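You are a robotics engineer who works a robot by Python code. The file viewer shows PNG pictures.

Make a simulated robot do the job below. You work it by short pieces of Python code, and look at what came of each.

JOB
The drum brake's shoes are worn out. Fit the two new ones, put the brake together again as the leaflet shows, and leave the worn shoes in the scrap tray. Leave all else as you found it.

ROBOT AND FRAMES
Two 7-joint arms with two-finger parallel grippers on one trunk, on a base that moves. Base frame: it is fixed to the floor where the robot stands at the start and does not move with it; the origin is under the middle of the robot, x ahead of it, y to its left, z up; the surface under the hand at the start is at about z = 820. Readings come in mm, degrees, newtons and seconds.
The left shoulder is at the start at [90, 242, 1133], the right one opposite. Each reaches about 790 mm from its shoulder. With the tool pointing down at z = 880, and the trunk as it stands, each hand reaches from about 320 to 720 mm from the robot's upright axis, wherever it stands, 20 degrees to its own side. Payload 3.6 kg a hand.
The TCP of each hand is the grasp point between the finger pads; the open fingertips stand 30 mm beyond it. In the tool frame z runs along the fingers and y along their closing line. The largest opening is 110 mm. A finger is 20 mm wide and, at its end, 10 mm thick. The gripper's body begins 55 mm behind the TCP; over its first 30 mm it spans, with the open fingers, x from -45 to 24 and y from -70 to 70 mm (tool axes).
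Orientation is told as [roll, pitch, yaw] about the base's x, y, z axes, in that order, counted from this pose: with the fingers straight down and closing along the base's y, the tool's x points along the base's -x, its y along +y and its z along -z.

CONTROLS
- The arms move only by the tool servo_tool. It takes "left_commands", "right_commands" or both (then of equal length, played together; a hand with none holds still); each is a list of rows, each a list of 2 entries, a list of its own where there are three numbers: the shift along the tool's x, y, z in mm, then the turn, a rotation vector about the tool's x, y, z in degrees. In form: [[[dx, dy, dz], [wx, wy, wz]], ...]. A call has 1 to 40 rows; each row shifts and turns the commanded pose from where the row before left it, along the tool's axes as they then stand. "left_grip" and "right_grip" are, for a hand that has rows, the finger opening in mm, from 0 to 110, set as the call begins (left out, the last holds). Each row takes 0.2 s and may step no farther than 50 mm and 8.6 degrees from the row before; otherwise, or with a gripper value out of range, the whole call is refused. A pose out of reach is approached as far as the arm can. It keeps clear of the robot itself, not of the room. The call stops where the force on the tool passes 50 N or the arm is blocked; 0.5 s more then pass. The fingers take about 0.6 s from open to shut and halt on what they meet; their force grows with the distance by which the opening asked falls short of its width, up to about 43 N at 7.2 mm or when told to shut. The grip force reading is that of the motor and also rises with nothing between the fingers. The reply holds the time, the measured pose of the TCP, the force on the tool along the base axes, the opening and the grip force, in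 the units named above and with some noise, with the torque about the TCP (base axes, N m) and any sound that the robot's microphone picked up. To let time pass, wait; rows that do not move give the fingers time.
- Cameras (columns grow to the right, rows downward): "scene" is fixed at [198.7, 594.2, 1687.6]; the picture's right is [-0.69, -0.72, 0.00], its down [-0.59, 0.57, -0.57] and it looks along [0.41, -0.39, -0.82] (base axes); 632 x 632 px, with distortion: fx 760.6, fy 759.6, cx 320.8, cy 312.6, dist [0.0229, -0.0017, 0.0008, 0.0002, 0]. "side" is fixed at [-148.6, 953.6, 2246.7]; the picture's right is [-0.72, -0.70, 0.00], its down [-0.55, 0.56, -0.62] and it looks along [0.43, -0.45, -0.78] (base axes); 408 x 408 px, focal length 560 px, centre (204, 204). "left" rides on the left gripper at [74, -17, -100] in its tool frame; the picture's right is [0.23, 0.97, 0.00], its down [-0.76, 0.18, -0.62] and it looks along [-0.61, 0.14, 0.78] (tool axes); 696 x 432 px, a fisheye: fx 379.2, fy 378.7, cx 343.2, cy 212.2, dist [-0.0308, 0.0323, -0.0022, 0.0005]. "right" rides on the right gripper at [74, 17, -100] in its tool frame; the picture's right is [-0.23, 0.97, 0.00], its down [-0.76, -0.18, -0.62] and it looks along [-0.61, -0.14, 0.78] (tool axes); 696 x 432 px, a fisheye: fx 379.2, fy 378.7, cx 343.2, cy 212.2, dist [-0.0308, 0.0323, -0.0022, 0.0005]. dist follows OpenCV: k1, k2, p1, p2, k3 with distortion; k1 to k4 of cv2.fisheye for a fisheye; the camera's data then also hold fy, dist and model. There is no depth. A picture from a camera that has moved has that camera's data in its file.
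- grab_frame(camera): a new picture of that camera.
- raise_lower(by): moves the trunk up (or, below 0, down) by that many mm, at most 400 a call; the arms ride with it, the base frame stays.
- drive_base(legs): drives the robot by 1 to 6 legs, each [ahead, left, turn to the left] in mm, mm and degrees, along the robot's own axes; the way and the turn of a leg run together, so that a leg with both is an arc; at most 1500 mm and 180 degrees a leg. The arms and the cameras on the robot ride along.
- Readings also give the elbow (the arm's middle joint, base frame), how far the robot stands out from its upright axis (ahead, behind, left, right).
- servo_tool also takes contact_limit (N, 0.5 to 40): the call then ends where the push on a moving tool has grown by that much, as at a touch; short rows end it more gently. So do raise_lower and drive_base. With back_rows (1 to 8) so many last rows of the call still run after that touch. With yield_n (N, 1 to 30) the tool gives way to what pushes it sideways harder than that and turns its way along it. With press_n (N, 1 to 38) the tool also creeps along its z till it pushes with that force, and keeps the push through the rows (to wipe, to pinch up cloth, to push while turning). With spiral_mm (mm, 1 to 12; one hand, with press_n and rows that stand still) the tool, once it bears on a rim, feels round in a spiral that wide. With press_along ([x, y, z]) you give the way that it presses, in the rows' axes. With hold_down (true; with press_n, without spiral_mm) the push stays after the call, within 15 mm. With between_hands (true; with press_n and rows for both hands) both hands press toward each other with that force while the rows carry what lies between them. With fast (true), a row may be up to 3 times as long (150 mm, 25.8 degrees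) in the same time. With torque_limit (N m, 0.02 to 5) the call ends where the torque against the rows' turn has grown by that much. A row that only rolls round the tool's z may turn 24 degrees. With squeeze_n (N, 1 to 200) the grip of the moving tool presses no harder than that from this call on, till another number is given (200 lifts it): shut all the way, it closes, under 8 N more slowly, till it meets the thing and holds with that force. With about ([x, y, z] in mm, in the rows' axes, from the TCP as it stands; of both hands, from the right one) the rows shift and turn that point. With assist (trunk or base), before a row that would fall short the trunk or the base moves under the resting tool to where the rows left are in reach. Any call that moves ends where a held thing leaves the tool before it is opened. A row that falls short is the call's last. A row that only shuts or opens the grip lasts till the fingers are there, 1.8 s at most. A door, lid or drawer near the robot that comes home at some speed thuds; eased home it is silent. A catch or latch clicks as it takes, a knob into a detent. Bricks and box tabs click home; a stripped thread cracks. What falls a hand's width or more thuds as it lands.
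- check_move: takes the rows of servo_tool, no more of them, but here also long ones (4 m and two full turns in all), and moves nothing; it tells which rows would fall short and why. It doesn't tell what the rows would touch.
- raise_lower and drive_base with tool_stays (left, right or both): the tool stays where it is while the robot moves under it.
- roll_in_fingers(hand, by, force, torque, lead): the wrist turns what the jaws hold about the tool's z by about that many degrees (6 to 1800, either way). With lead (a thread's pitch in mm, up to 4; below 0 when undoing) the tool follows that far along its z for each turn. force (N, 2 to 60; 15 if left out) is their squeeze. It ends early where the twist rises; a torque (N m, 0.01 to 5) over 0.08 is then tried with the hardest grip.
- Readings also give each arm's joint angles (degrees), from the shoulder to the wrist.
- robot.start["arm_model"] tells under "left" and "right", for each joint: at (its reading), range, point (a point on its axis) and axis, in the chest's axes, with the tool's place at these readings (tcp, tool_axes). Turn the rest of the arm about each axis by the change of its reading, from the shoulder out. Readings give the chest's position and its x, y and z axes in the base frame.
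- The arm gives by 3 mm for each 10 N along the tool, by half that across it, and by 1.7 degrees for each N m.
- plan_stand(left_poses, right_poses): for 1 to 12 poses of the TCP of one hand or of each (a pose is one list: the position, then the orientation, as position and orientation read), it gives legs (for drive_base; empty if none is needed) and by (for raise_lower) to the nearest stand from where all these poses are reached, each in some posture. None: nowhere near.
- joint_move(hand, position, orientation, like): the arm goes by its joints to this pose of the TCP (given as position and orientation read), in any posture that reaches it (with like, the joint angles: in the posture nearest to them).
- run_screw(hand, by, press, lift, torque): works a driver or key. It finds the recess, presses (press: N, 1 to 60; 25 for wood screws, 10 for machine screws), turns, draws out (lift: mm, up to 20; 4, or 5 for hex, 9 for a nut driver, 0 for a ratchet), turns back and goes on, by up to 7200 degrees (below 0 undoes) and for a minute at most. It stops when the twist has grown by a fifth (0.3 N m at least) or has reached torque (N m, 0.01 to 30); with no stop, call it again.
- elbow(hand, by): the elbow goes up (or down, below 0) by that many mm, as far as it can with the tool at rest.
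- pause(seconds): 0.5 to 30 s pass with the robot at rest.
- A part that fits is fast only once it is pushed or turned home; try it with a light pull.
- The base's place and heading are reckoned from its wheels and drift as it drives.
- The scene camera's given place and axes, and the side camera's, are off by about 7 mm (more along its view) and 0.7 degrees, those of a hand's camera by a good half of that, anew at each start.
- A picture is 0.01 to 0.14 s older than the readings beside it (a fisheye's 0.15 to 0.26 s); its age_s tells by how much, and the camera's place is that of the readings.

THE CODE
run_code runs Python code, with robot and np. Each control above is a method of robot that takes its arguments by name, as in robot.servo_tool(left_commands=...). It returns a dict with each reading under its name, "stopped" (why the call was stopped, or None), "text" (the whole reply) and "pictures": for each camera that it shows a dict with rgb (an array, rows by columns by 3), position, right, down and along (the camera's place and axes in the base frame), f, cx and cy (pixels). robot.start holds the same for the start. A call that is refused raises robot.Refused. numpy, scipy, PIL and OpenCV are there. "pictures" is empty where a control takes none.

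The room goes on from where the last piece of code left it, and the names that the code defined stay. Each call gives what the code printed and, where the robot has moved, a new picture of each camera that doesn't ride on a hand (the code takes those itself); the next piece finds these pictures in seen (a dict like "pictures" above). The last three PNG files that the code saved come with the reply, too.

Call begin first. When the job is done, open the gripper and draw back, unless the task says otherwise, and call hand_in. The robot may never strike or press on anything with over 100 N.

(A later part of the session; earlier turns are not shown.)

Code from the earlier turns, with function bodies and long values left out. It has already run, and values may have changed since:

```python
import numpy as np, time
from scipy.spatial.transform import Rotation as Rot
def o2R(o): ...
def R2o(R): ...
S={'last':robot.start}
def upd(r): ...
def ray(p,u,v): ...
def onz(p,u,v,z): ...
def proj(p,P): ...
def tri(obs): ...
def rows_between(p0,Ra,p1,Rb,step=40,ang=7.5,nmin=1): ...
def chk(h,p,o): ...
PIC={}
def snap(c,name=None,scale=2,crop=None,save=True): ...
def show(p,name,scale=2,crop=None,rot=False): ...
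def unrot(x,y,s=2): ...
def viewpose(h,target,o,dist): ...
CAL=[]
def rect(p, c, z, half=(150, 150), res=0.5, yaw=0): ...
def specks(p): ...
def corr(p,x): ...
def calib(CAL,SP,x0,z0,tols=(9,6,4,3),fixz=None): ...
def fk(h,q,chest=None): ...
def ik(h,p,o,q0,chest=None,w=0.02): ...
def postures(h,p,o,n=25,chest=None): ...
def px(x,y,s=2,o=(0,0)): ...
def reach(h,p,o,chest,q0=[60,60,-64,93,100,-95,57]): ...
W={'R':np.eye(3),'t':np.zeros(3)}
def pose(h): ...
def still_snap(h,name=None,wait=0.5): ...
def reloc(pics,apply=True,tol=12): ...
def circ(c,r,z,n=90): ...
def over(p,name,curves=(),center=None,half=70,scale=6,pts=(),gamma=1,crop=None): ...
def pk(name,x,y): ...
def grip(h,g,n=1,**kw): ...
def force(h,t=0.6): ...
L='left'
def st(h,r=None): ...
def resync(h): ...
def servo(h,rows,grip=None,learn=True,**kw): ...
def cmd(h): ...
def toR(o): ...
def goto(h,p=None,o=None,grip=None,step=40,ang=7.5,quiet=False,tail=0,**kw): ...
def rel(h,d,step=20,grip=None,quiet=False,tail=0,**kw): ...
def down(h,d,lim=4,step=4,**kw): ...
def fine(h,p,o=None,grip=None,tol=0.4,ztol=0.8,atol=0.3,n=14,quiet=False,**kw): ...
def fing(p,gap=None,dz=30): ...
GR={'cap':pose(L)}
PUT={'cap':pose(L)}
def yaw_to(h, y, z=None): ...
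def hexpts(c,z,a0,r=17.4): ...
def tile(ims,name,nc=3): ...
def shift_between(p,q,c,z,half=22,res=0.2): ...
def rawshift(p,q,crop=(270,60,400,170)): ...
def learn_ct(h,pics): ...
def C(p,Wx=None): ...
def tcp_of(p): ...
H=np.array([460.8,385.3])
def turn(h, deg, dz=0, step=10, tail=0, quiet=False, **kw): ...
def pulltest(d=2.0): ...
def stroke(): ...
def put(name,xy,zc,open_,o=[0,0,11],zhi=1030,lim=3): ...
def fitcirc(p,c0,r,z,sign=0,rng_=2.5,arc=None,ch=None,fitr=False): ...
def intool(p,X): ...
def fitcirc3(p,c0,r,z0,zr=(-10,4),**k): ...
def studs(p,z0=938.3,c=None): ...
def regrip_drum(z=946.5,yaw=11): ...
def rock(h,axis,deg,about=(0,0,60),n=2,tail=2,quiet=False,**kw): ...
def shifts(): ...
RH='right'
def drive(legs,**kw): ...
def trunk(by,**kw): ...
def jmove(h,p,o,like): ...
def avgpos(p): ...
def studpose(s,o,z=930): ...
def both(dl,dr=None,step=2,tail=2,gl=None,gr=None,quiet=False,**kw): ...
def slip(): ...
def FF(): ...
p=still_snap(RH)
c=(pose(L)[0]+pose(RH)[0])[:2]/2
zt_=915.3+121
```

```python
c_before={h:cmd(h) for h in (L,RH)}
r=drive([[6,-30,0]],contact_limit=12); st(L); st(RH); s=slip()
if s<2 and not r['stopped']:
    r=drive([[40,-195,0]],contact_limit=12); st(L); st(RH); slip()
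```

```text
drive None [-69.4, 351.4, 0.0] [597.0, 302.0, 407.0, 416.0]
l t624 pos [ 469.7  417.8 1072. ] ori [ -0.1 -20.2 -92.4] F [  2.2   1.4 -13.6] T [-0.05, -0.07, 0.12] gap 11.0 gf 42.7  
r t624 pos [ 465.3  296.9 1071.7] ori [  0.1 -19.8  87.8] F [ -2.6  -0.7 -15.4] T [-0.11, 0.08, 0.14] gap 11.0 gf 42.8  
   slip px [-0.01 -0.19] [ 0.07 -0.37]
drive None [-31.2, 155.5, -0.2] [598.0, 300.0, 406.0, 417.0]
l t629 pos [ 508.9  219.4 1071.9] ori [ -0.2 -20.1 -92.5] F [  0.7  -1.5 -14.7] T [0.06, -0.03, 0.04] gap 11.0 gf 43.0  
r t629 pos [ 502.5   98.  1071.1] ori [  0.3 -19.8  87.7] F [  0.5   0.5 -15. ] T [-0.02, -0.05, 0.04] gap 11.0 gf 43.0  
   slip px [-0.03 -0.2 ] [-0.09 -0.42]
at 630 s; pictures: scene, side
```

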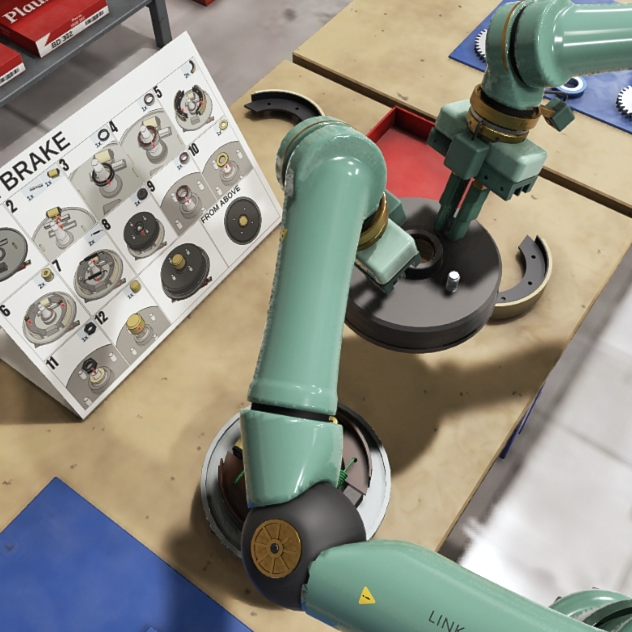

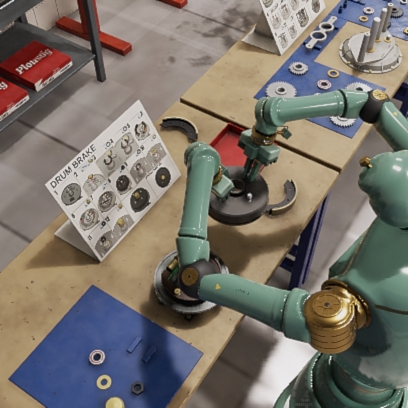

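```python
q=C(CAL[9]); print(onz(q,*px(1181,58),828),onz(q,*px(1105,310),828),onz(q,*px(1072,322),824),onz(q,*px(1143,72),824))
a={}
for h in (L,RH):
    R=cmd(h)[1]; a[h+'_commands']=[[(R.T@[45,-8,0]).tolist(),[0,0,0]]]+[[(R.T@[0,0,-45]).tolist(),[0,0,0]]]*4
print(robot.check_move(**a)['text']); print(S['last']['left_elbow'],S['last']['right_elbow'])
```

```text
[430.85 293.   828.  ] [518.82 308.73 828.  ] [528.47 301.35 824.  ] [440.62 284.61 824.  ]
every row is in reach
[331.0, 484.6, 1132.4] [329.0, -195.2, 1222.2]
at 630 s; pictures: scene, side
```

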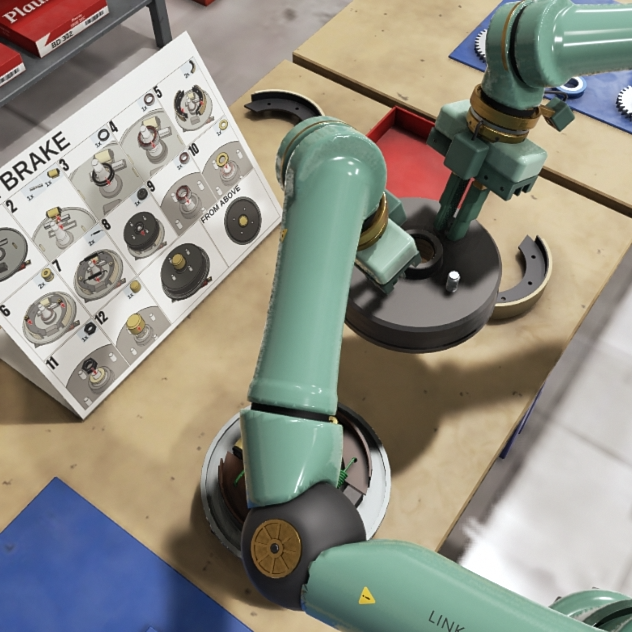

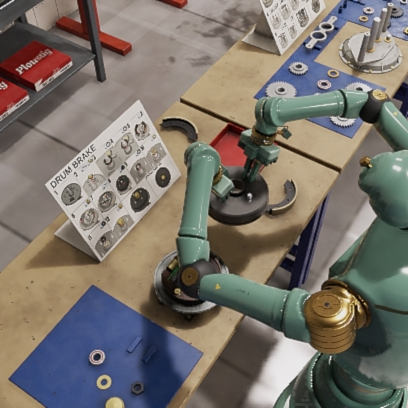

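```python
for d in ([20,-3,-20],[20,0,-40],[0,0,-45],[0,0,-40]):
    r=both(d,step=4,tail=3)
    if r['stopped'] or slip()>2: break
print(S['last']['left_elbow'])
r=both([0,0,-35],step=1.5,tail=0,contact_limit=6)
upd(robot.pause(seconds=0.6)); st(L); st(RH)
```

```text
l t633 pos [ 527.6  215.6 1052.5] ori [ -0.2 -20.3 -92.9] Fm [ -0.9  -0.1 -13.1] T [-0.06, 0.01, -0.1] gap 11.0 gf 43.3  
r t633 pos [ 520.4   95.3 1054.3] ori [  0.3 -19.4  87.2] Fm [  0.9   0.4 -16.6] T [-0.18, 0.0, -0.18] gap 11.0 gf 43.2  
   slip px [-0.04 -0.38] [-0.09 -0.43]
l t637 pos [ 548.4  215.2 1011.3] ori [ -0.1 -20.4 -92.8] Fm [ -0.6  -0.7 -13.5] T [-0.05, 0.02, -0.1] gap 11.0 gf 43.2  
r t637 pos [ 541.1   94.8 1013.5] ori [  0.2 -19.6  87.4] Fm [  0.4   1.2 -16.4] T [-0.12, -0.01, -0.04] gap 11.0 gf 43.1  
   slip px [-0.04 -0.44] [ 0.03 -0.44]
l t641 pos [547.6 217.1 966.2] ori [ -0.2 -20.1 -92.8] Fm [ -0.6  -2.6 -14.1] T [0.02, 0.0, -0.08] gap 11.0 gf 43.0  
r t641 pos [539.9  95.2 968.6] ori [  0.3 -19.7  87.5] Fm [  1.2   2.1 -15.7] T [-0.04, 0.0, 0.01] gap 11.0 gf 43.4  
   slip px [-0.05 -0.46] [ 0.05 -0.37]
l t645 pos [549.3 215.8 926. ] ori [ -0.2 -20.2 -92.9] Fm [ -1.6  -3.1 -14.1] T [-0.01, -0.01, -0.13] gap 11.0 gf 42.6  
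r t645 pos [540.7  95.7 927.4] ori [  0.4 -19.7  87.5] Fm [  1.3   3.  -15.5] T [-0.04, -0.03, -0.04] gap 11.0 gf 42.8  
   slip px [-0.02 -0.45] [ 0.   -0.28]
[312.3, 445.9, 1062.1]
l t651 pos [547.  216.6 899.3] ori [ -0.2 -20.1 -92.7] F [ -0.   -1.1 -14.1] T [0.03, -0.01, 0.07] gap 11.0 gf 43.2 STOP: stopped in row 22 (left hand): the force on the tool changed by as much as was asked; the  
r t651 pos [540.2  96.  898.2] ori [  0.3 -20.   87.4] F [  0.8   1.8 -14.1] T [0.05, -0.05, 0.04] gap 11.0 gf 43.0 STOP: stopped in row 22 (left hand): the force on the tool changed by as much as was asked; the  
l t652 pos [548.2 214.3 898.5] ori [ -0.2 -20.1 -92.7] Fm [  0.2  -3.  -13.6] T [0.09, -0.01, 0.01] gap 11.0 gf 43.0  
r t652 pos [539.4  93.5 898.6] ori [  0.3 -20.1  87.4] Fm [  0.1   2.5 -14.5] T [-0.02, -0.05, 0.03] gap 11.0 gf 43.4
at 651 s; pictures: scene, side
```

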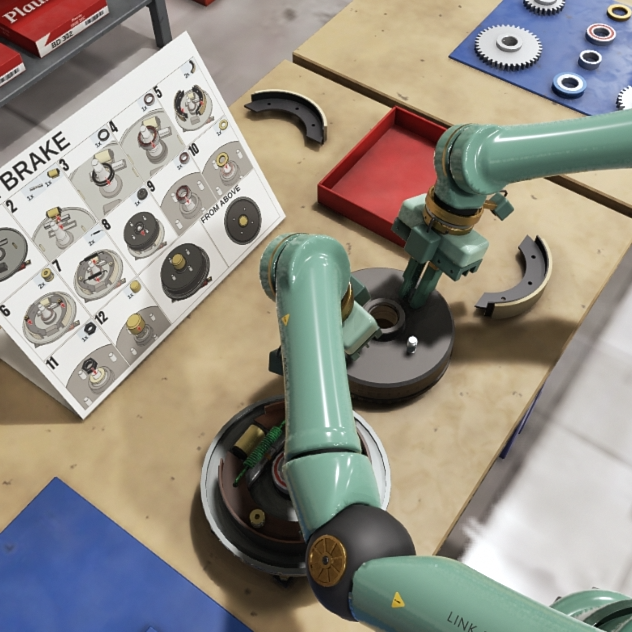

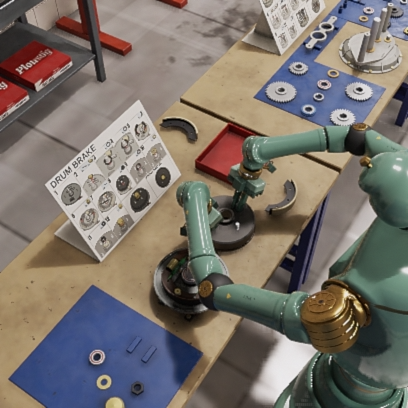

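```python
for i in range(5):
    r=both([0,0,-1.5],step=1,tail=3)
    if FF()[0][2]+FF()[1][2]>-6: break
PUT['drum']=[pose(L),pose(RH)]
both([0,0,0],tail=4,gl=34,gr=34); resync(L); resync(RH)
both([0,0,45],step=8); still_snap(L,'dl_up'); still_snap(RH,'dr_up')
both([0,0,100],step=25,quiet=True)
goto(RH,[380,-130,1130],[0,0,40],quiet=True)
goto(L,[470,385,1060],[0,15,0],grip=110); p=still_snap(L,'i0'); show(p,'a',2)
```

```text
l t652 pos [548.5 213.8 898.4] ori [ -0.1 -20.  -92.9] Fm [-3.3 -1.7 -9.8] T [-0.03, 0.05, -0.12] gap 11.0 gf 42.7  
r t652 pos [539.1  93.1 898.2] ori [  0.2 -20.3  87.4] Fm [  2.1   2.4 -13.6] T [-0.16, -0.01, -0.16] gap 11.0 gf 42.6  
l t654 pos [548.4 213.8 898.4] ori [  0.  -20.  -92.9] Fm [-0.8 -2.7 -7.5] T [0.17, 0.02, -0.11] gap 11.0 gf 42.8  
r t654 pos [539.1  93.1 898.2] ori [  0.2 -20.3  87.4] Fm [ 1.5  1.9 -9.8] T [-0.09, -0.16, -0.2] gap 11.0 gf 43.4  
l t655 pos [548.4 213.9 898.3] ori [  0.  -20.1 -92.9] Fm [ 1.5 -4.8 -4.1] T [0.14, -0.01, -0.1] gap 11.0 gf 43.7  
r t655 pos [539.1  93.  898.2] ori [  0.1 -20.3  87.5] Fm [ 2.5  5.1 -7.2] T [-0.04, -0.07, -0.1] gap 11.0 gf 42.7  
l t656 pos [548.4 213.9 898.3] ori [  0.  -20.3 -92.9] Fm [-0.7 -5.5 -1.8] T [0.1, 0.12, -0.06] gap 11.0 gf 43.0  
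r t656 pos [539.   93.  898.2] ori [ -0.  -20.3  87.5] Fm [ 5.1  4.5 -3.9] T [-0.03, -0.13, -0.09] gap 11.0 gf 42.8  
l t659 pos [547.1 215.3 899.5] ori [ -0.1 -20.3 -92.8] Fm [ 0.  -0.1 -1.7] T [0.01, 0.0, -0.03] gap 34.1 gf 0.0  
r t659 pos [540.4  94.6 898.5] ori [  0.1 -19.7  87.7] Fm [ 0.   0.2 -1.6] T [0.03, 0.0, -0.03] gap 33.9 gf 0.1  
l t661 pos [545.9 216.3 937.9] ori [ -0.1 -20.3 -93. ] Fm [ 0.1  0.  -0.1] T [-0.01, 0.02, -0.01] gap 34.1 gf 0.1  
r t661 pos [539.8  95.3 938.1] ori [  0.2 -19.7  87.5] Fm [-0.1 -0.1  0.2] T [0.01, -0.02, 0.02] gap 33.9 gf 0.0  
!! resync, off by [ 4.89 -0.   -7.7 ]
!! resync, off by [-1.02  2.34 -4.8 ]
l t669 pos [ 469.   387.3 1055.2] ori [ 0.1 14.9  0.2] F [-0.6 -0.1  0.6] T [0.02, 0.05, -0.02] gap 110.2 gf 0.0
at 669 s; pictures: scene, side, a.png
```

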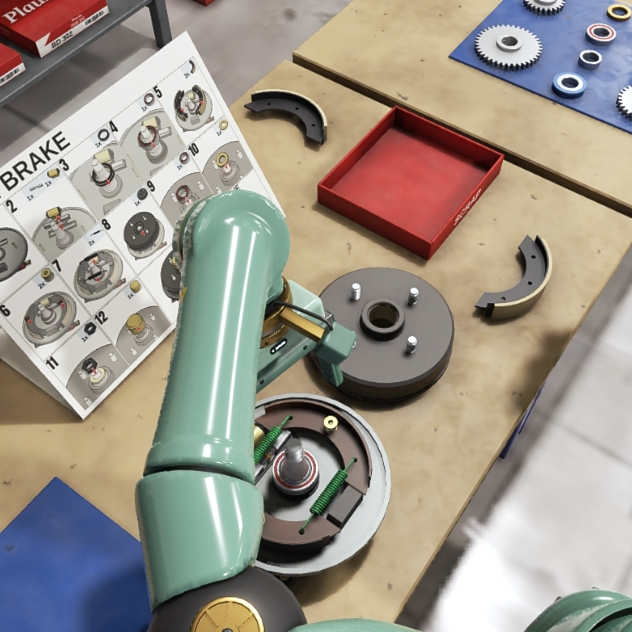

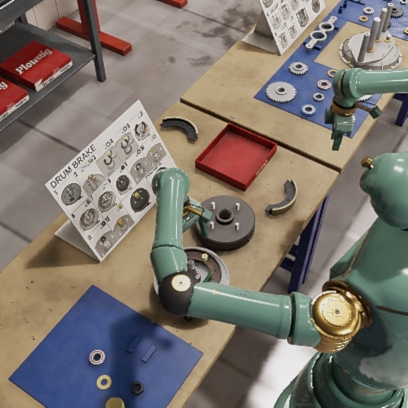

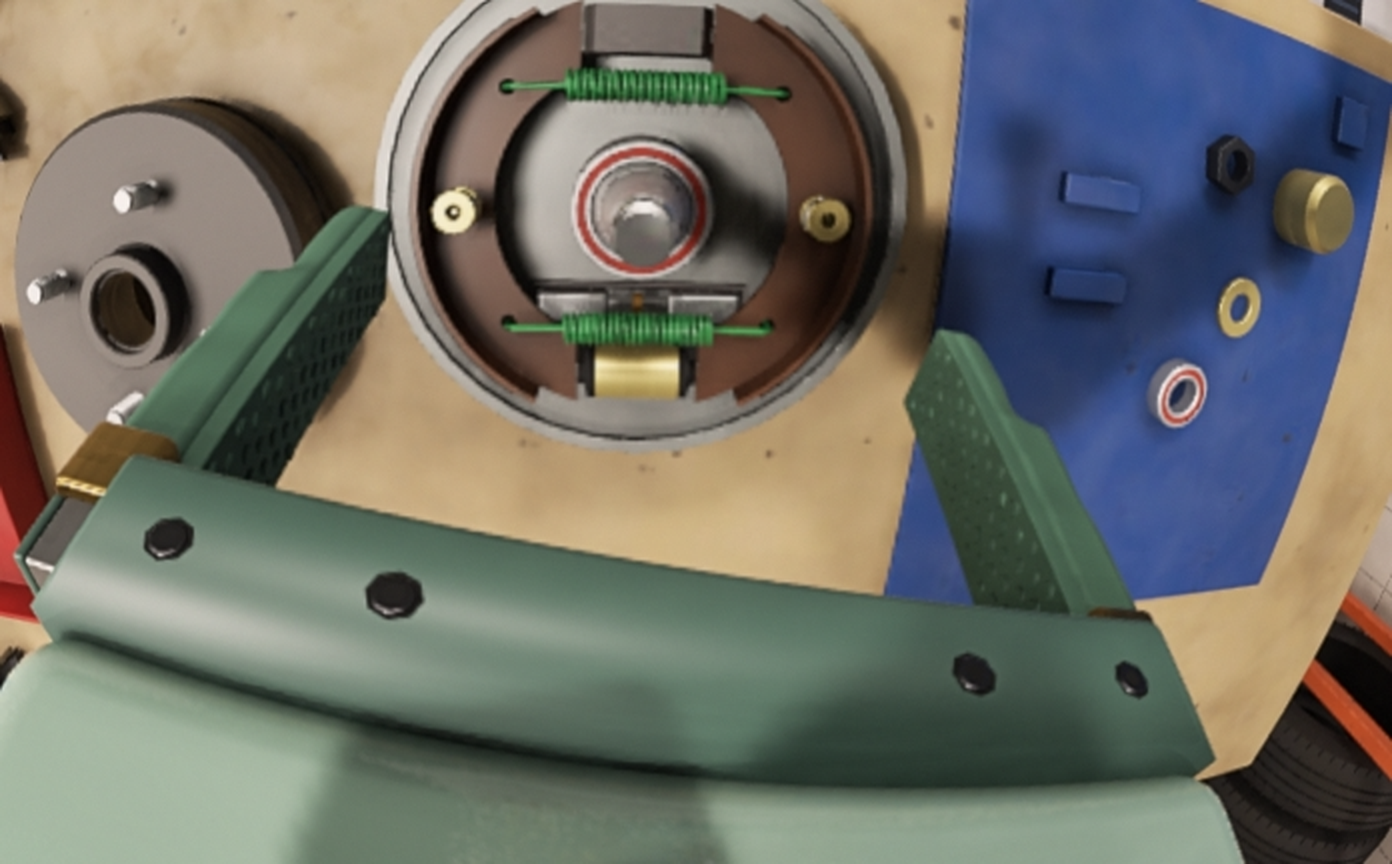

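```python
ps=[PIC['i0']]
IV=[([480,385,1015],[0,22,11]),([440,385,1010],[0,-15,11]),([460,385,1012],[0,10,-79]),([460,385,1012],[0,10,80]),([470,450,1000],[0,10,11]),([485,320,1000],[0,10,11]),([540,400,1010],[0,5,11]),([410,375,1000],[0,15,11]),([470,385,1015],[0,5,-150])]
for i,(tp,o) in enumerate(IV):
    if i==4 or i==8: goto(L,[460,385,1030],[0,0,-40 if i==8 else 30],quiet=True)
    if i==3: goto(L,[460,385,1020],[0,0,0],quiet=True)
    goto(L,tp,o,quiet=True); ps.append(still_snap(L,f'i{i+1}'))
goto(L,[460,385,1030],[0,0,-60],quiet=True); goto(L,[460,385,1030],[0,0,11],quiet=True)
reloc(ps); resync(L); resync(RH)
for n in range(10):
    p=PIC[f'i{n}']; Rw,tw=p['W']
show(PIC['i1'],'a',3,crop=(130,0,560,280)); show(PIC['i2'],'b',3,crop=(130,0,560,280)); show(PIC['i3'],'c',3,crop=(130,0,560,280))
```

```text
reloc [-0.18  1.5  -0.12] at [527.52 412.82] n 47 of 75 rms 0.37
at 702 s; pictures: scene, side, a.png, b.png, c.png
```

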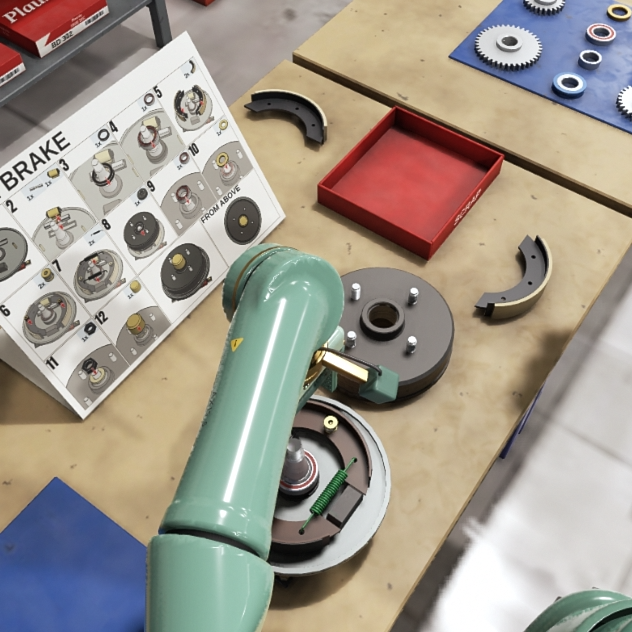

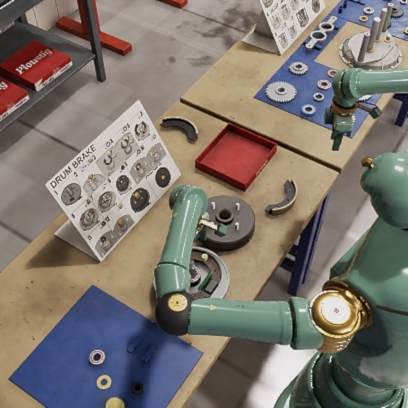

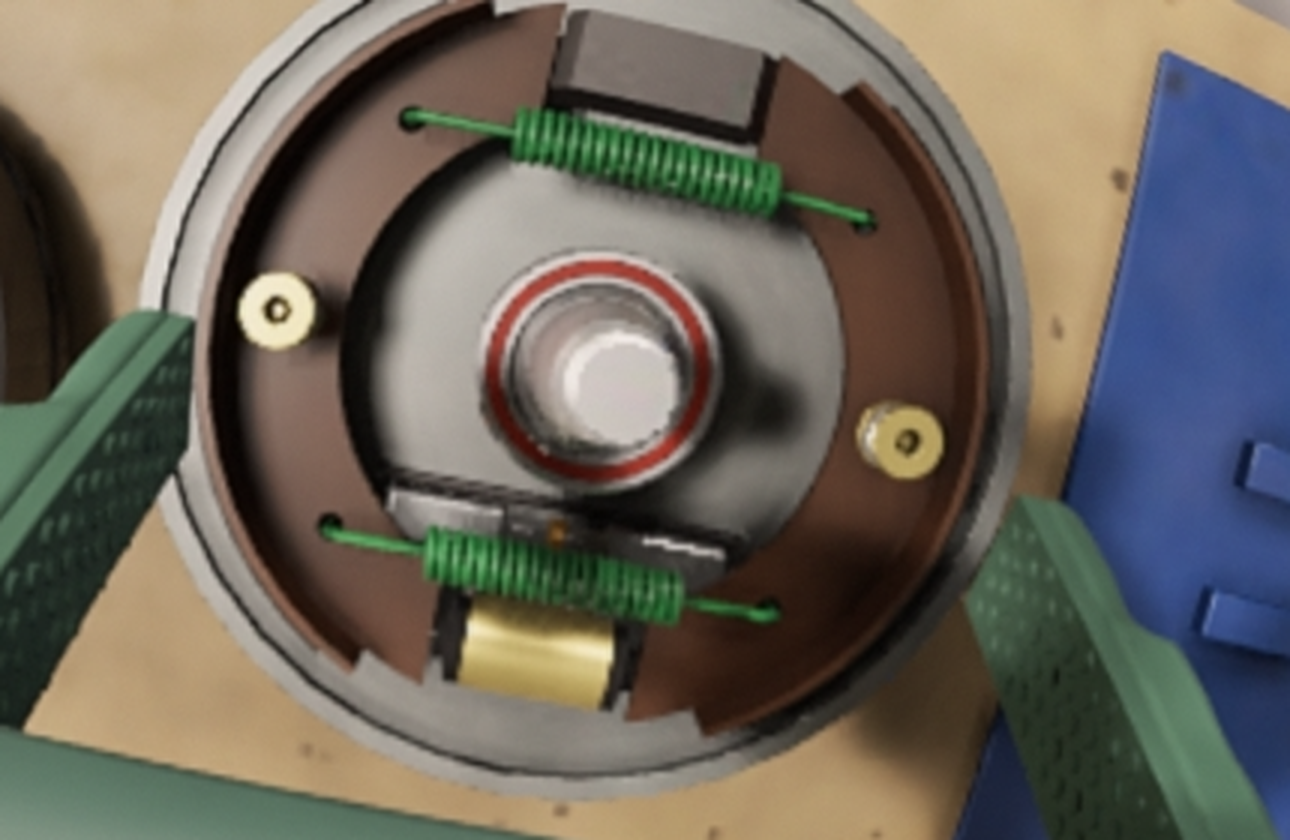

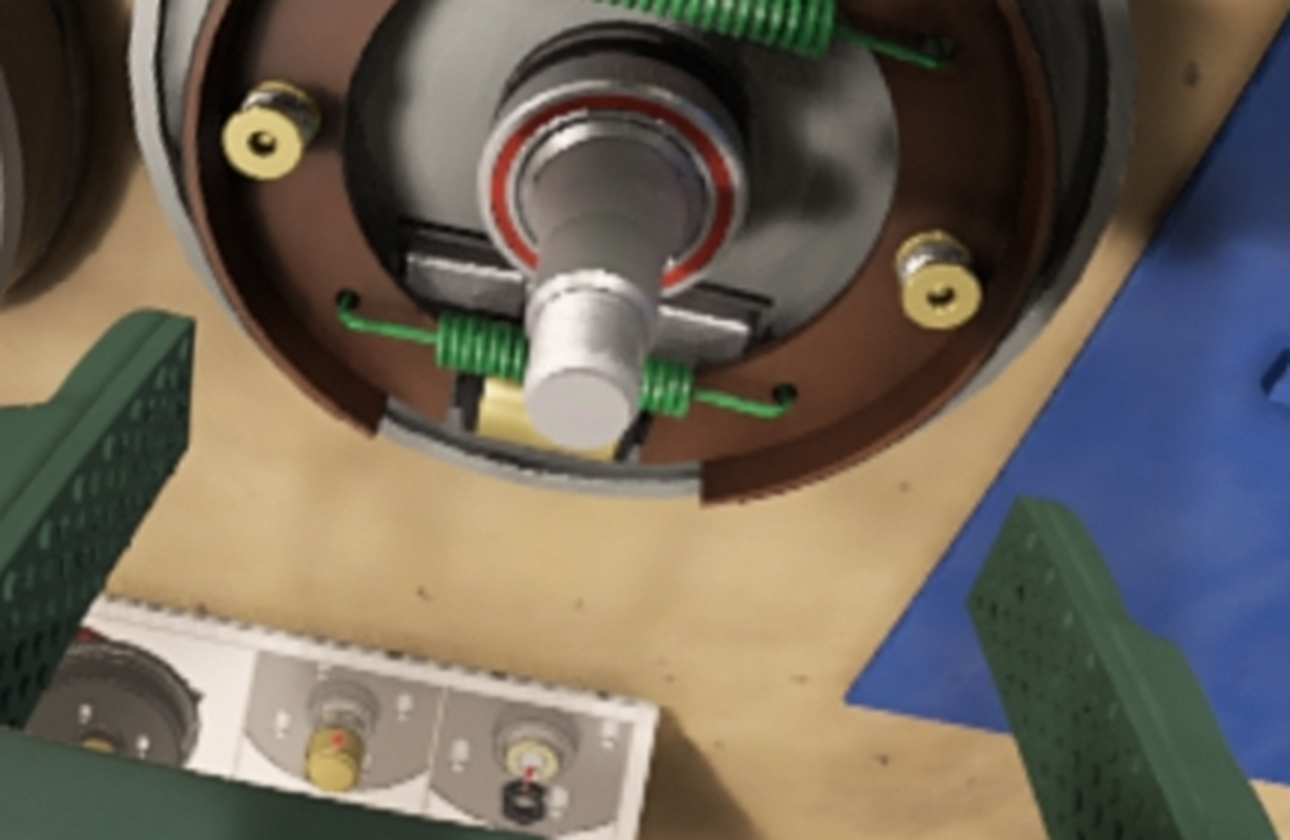

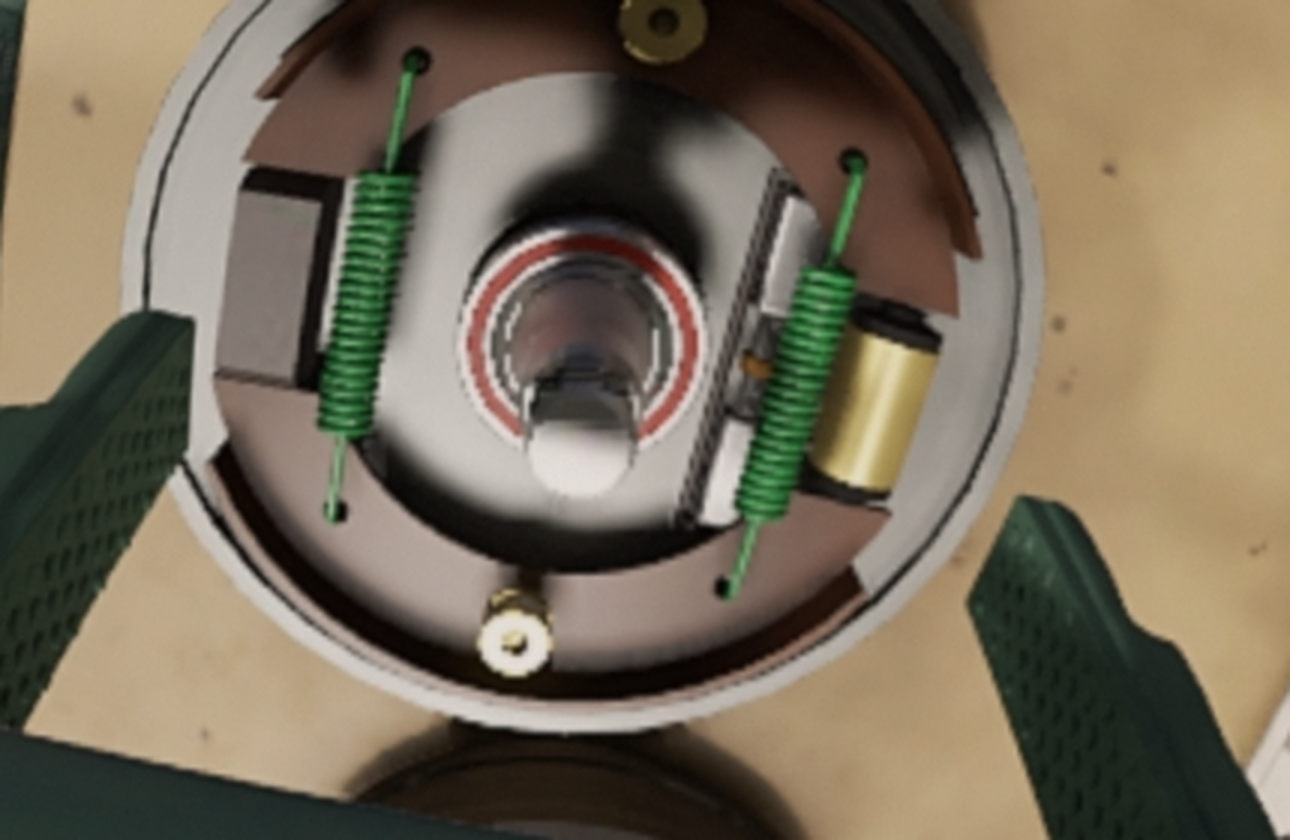

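```python
Rz_=Rot.from_euler('z',-0.12,degrees=True).as_matrix(); c3=np.array([527.52,412.82,0])
for p in ps: p['tcp']=Rz_@(p['tcp']-c3)+c3+[-0.18,1.5,0]; p['R']=Rz_@p['R']
_reloc=reloc
def reloc(pics,apply=True,tol=12):
    old=[p['W'] for p in pics]; w=_reloc(pics,apply,tol)
    if apply:
        for p,(Ro,to) in zip(pics,old):
            p['tcp']=W['R']@Ro.T@(p['tcp']-to)+W['t']; p['R']=W['R']@Ro.T@p['R']
        resync(L); resync(RH)
    return w
def T3(**k): return tri([(C(PIC[n]),*px(*xy,3,(130,0))) for n,xy in k.items()])
F={}
F['hNR']=T3(i1=(411,118),i3=(337,512)); F['hNL']=T3(i1=(865,222),i2=(936,46),i3=(417,60))
F['hFR']=T3(i1=(329,525),i2=(347,299),i3=(724,586)); F['hFL']=T3(i1=(768,610),i2=(785,395),i3=(852,160))
F['dR']=T3(i1=(277,311),i2=(262,142),i3=(514,643)); F['dL']=T3(i1=(908,441),i2=(939,295),i3=(663,22))
F['sp']=T3(i1=(628,390),i2=(578,409),i3=(578,452))
F['coilFR']=T3(i1=(424,552),i2=(437,339),i3=(760,520)); F['coilFL']=T3(i1=(682,603),i2=(690,393),i3=(832,270))
F['coilNL']=T3(i1=(780,192),i2=(833,28),i3=(388,175)); F['coilNR']=T3(i1=(514,136),i3=(344,436))
F['bendFR']=T3(i2=(346,318),i3=(728,596),i1=(326,533)); F['bendFL']=T3(i2=(778,410),i3=(860,168),i1=(770,614))
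F['rimFR']=T3(i1=(352,673),i2=(373,436),i3=(865,597)); F['rimFL']=T3(i1=(706,737),i2=(701,506),i3=(982,259))
F['webFR']=T3(i1=(420,684),i3=(888,514)); F['webFL']=T3(i1=(626,720),i3=(958,318)); F['webNL']=T3(i1=(783,57),i3=(246,160)); F['webNR']=T3(i1=(566,4),i3=(218,378))
TH=11.0
def tob(X,th=None):
    a=np.radians(TH if th is None else th); d=np.array(X,float)[:2]-H
    return np.array([d[0]*np.cos(a)+d[1]*np.sin(a),-d[0]*np.sin(a)+d[1]*np.cos(a),X[2]])
def fromb(u,v,z):
    a=np.radians(TH); return np.array([H[0]+u*np.cos(a)-v*np.sin(a),H[1]+u*np.sin(a)+v*np.cos(a),z])
for k,(X,e) in F.items(): print(k,X,'b',tob(X),e)
show(PIC['i5'],'a',3,crop=(130,0,560,280)); show(PIC['i6'],'b',3,crop=(130,0,560,280)); show(PIC['i7'],'c',3,crop=(130,0,560,280))
```

```text
hNR [424.65 325.82 884.2 ] b [-46.84 -51.49 884.2 ] [0.1, 0.1]
hNL [405.26 426.43 884.4 ] b [-46.67  50.98 884.4 ] [0.1, 0.6, 0.5]
hFR [514.78 343.59 885.03] b [ 45.03 -51.24 885.03] [0.4, 0.3, 0.6]
hFL [495.5  443.88 885.65] b [ 45.24  50.88 885.65] [0.6, 0.4, 0.7]
dR [473.13 317.77 898.47] b [ -0.78 -68.65 898.47] [0.5, 0.0, 0.5]
dL [447.04 452.15 898.58] b [ -0.75  68.25 898.58] [0.1, 0.4, 0.5]
sp [459.65 384.8  958.68] b [ -1.23  -0.27 958.68] [0.3, 0.2, 0.3]
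coilFR [511.06 365.44 893.42] b [ 45.54 -29.08 893.42] [0.2, 0.4, 0.6]
coilFL [500.  421.8 893.5] b [ 45.45  28.35 893.5 ] [0.5, 0.2, 0.3]
coilNL [409.54 404.21 895.  ] b [-46.71  28.34 895.  ] [0.3, 0.7, 0.8]
coilNR [421.5  348.99 896.99] b [-45.51 -28.14 896.99] [0.5, 0.5]
bendFR [514.73 344.51 891.73] b [ 45.16 -50.33 891.73] [0.5, 0.7, 0.8]
bendFL [495.88 442.69 891.36] b [ 45.38  49.64 891.36] [0.6, 0.7, 0.5]
rimFR [540.52 360.08 898.85] b [ 73.45 -39.97 898.85] [0.4, 0.2, 0.3]
rimFL [525.61 438.36 899.29] b [ 73.74  39.72 899.29] [0.4, 0.6, 0.2]
webFR [542.53 375.72 883.19] b [ 78.4  -25.   883.19] [0.5, 0.5]
webFL [533.55 424.15 882.99] b [ 78.82  24.26 882.99] [0.0, 0.0]
webNL [378.25 394.4  883.28] b [-79.3   24.68 883.28] [0.0, 0.0]
webNR [388.09 346.15 884.29] b [-78.84 -24.56 884.29] [0.2, 0.2]
at 702 s; pictures: a.png, b.png, c.png
```

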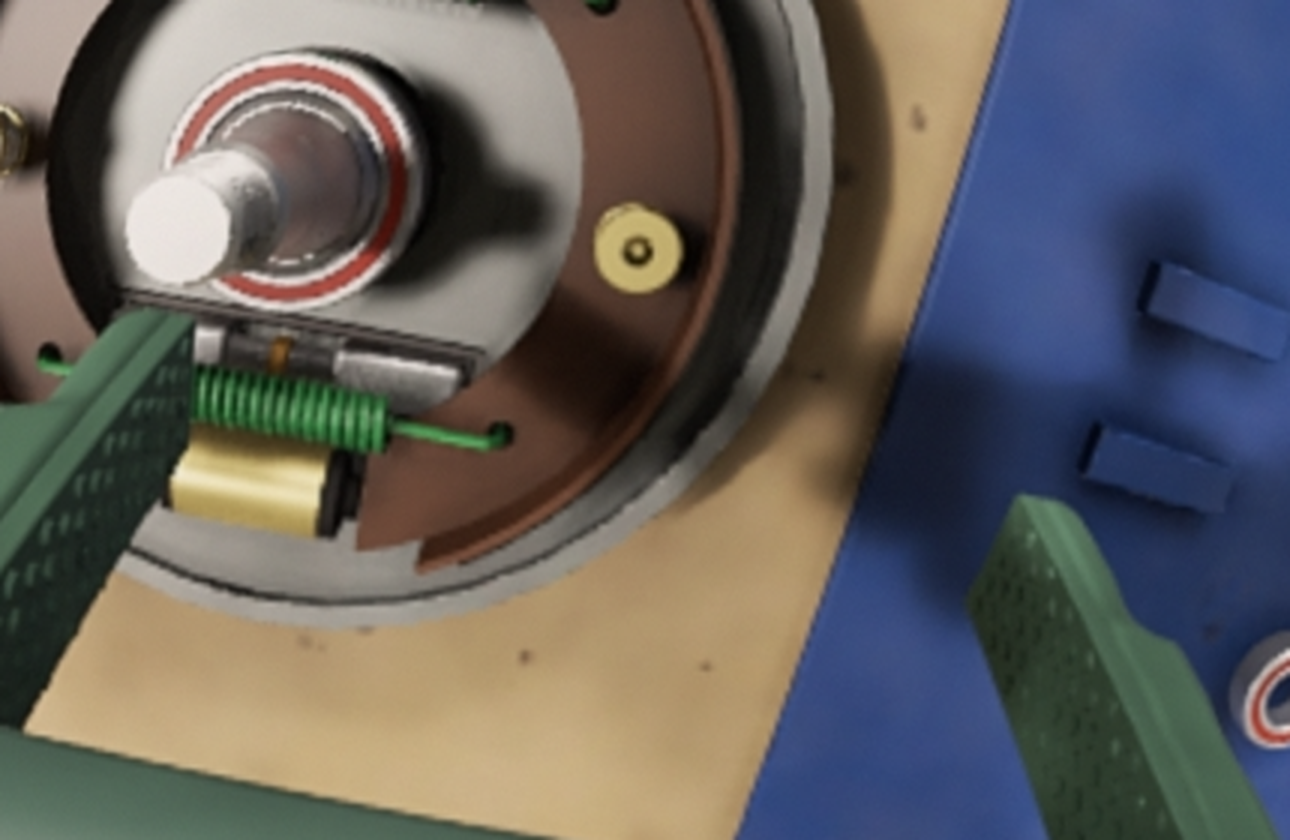

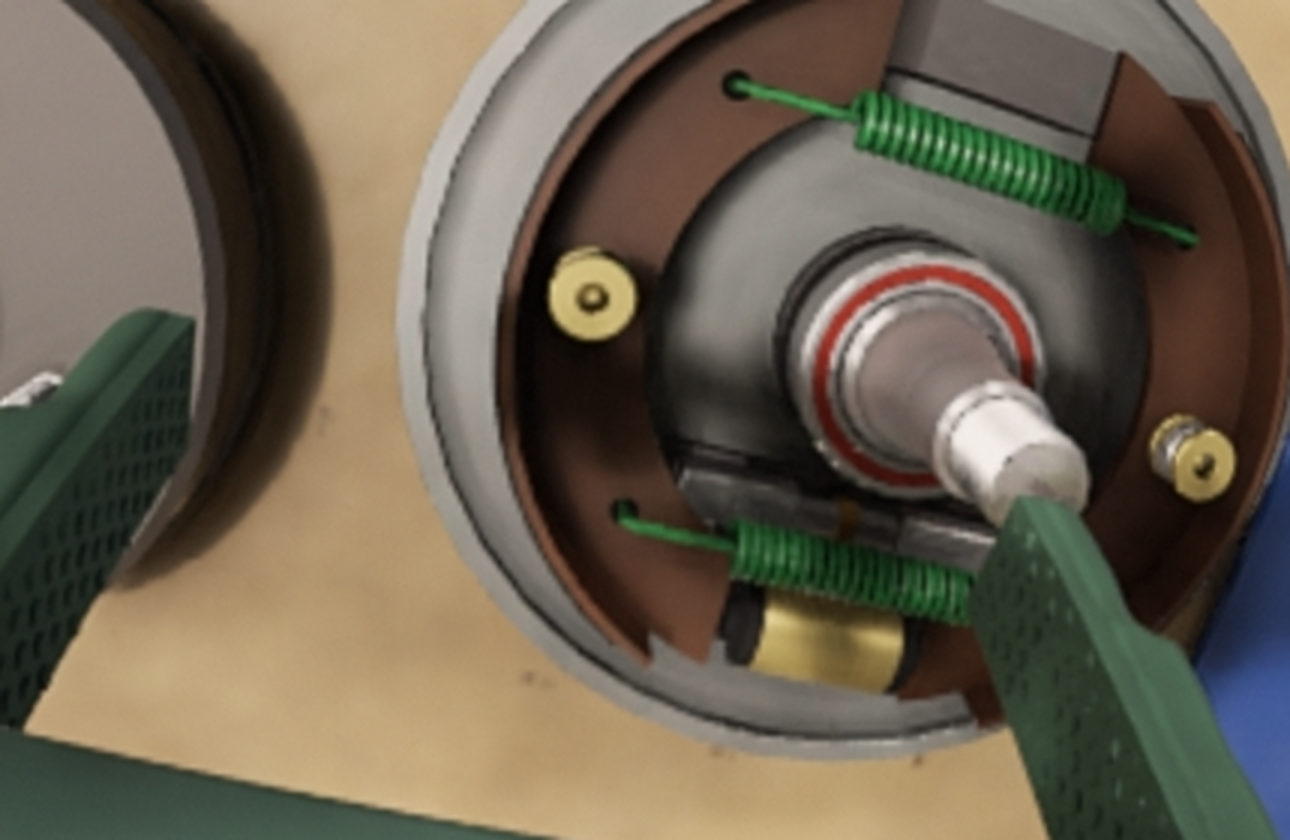

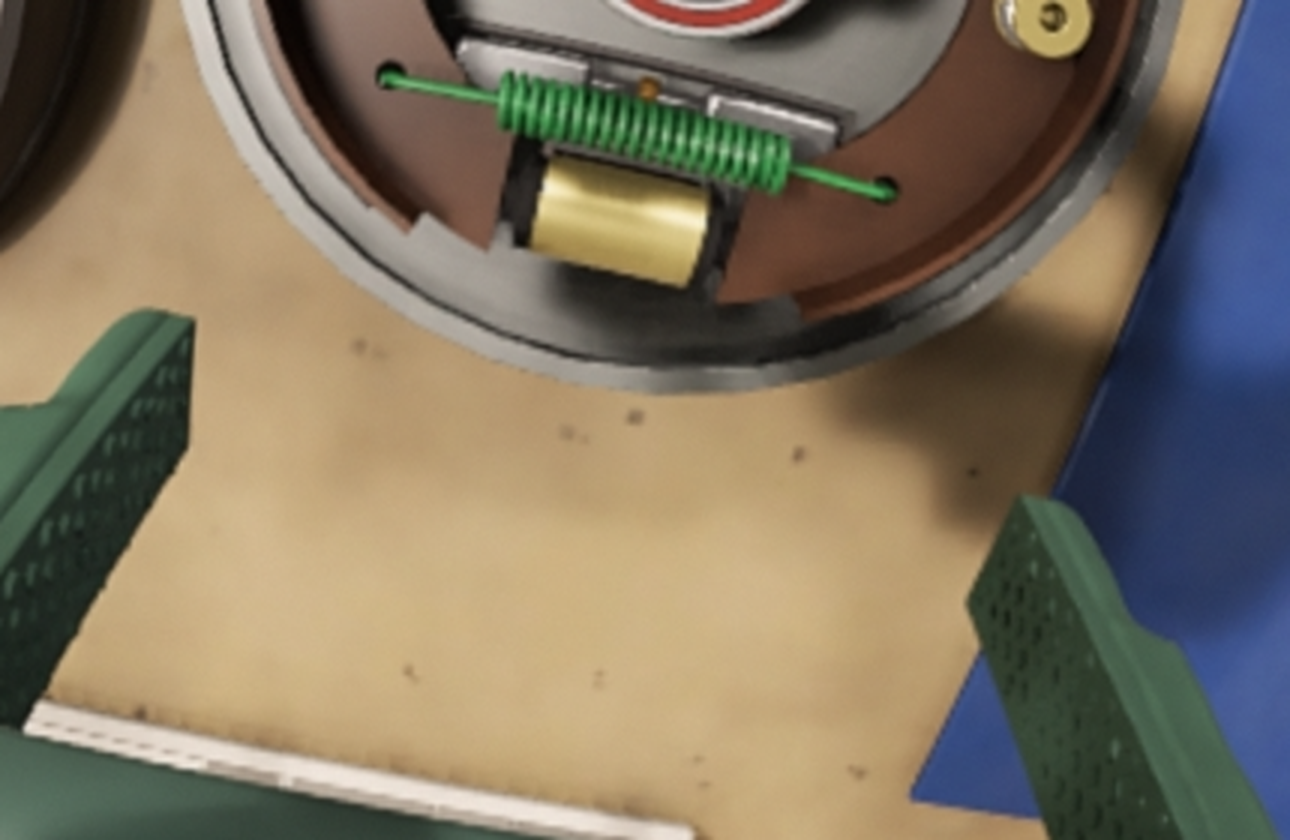

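```python
H=np.array([460.05,384.95])
goto(L,fromb(60,0,1020),[0,0,-79],quiet=True)
goto(L,fromb(75,85,1005),[0,-35,-79],quiet=True); still_snap(L,'j0')
goto(L,fromb(-70,85,1005),[0,-35,-79],quiet=True); still_snap(L,'j1')
goto(L,fromb(0,0,1030),[0,0,-30],quiet=True)
goto(L,fromb(-85,40,1005),[0,-30,11],quiet=True); still_snap(L,'j2')
goto(L,fromb(0,0,1030),[0,0,11],quiet=True)
over(PIC['j0'],'a',center=fromb(46,0,890),half=70,scale=7,gamma=0.7); over(PIC['j1'],'b',center=fromb(-46,0,890),half=70,scale=7,gamma=0.7); over(PIC['j2'],'c',center=fromb(-20,30,890),half=110,scale=5,gamma=0.7)
```

```text
at 714 s; pictures: scene, side, a.png, b.png, c.png
```

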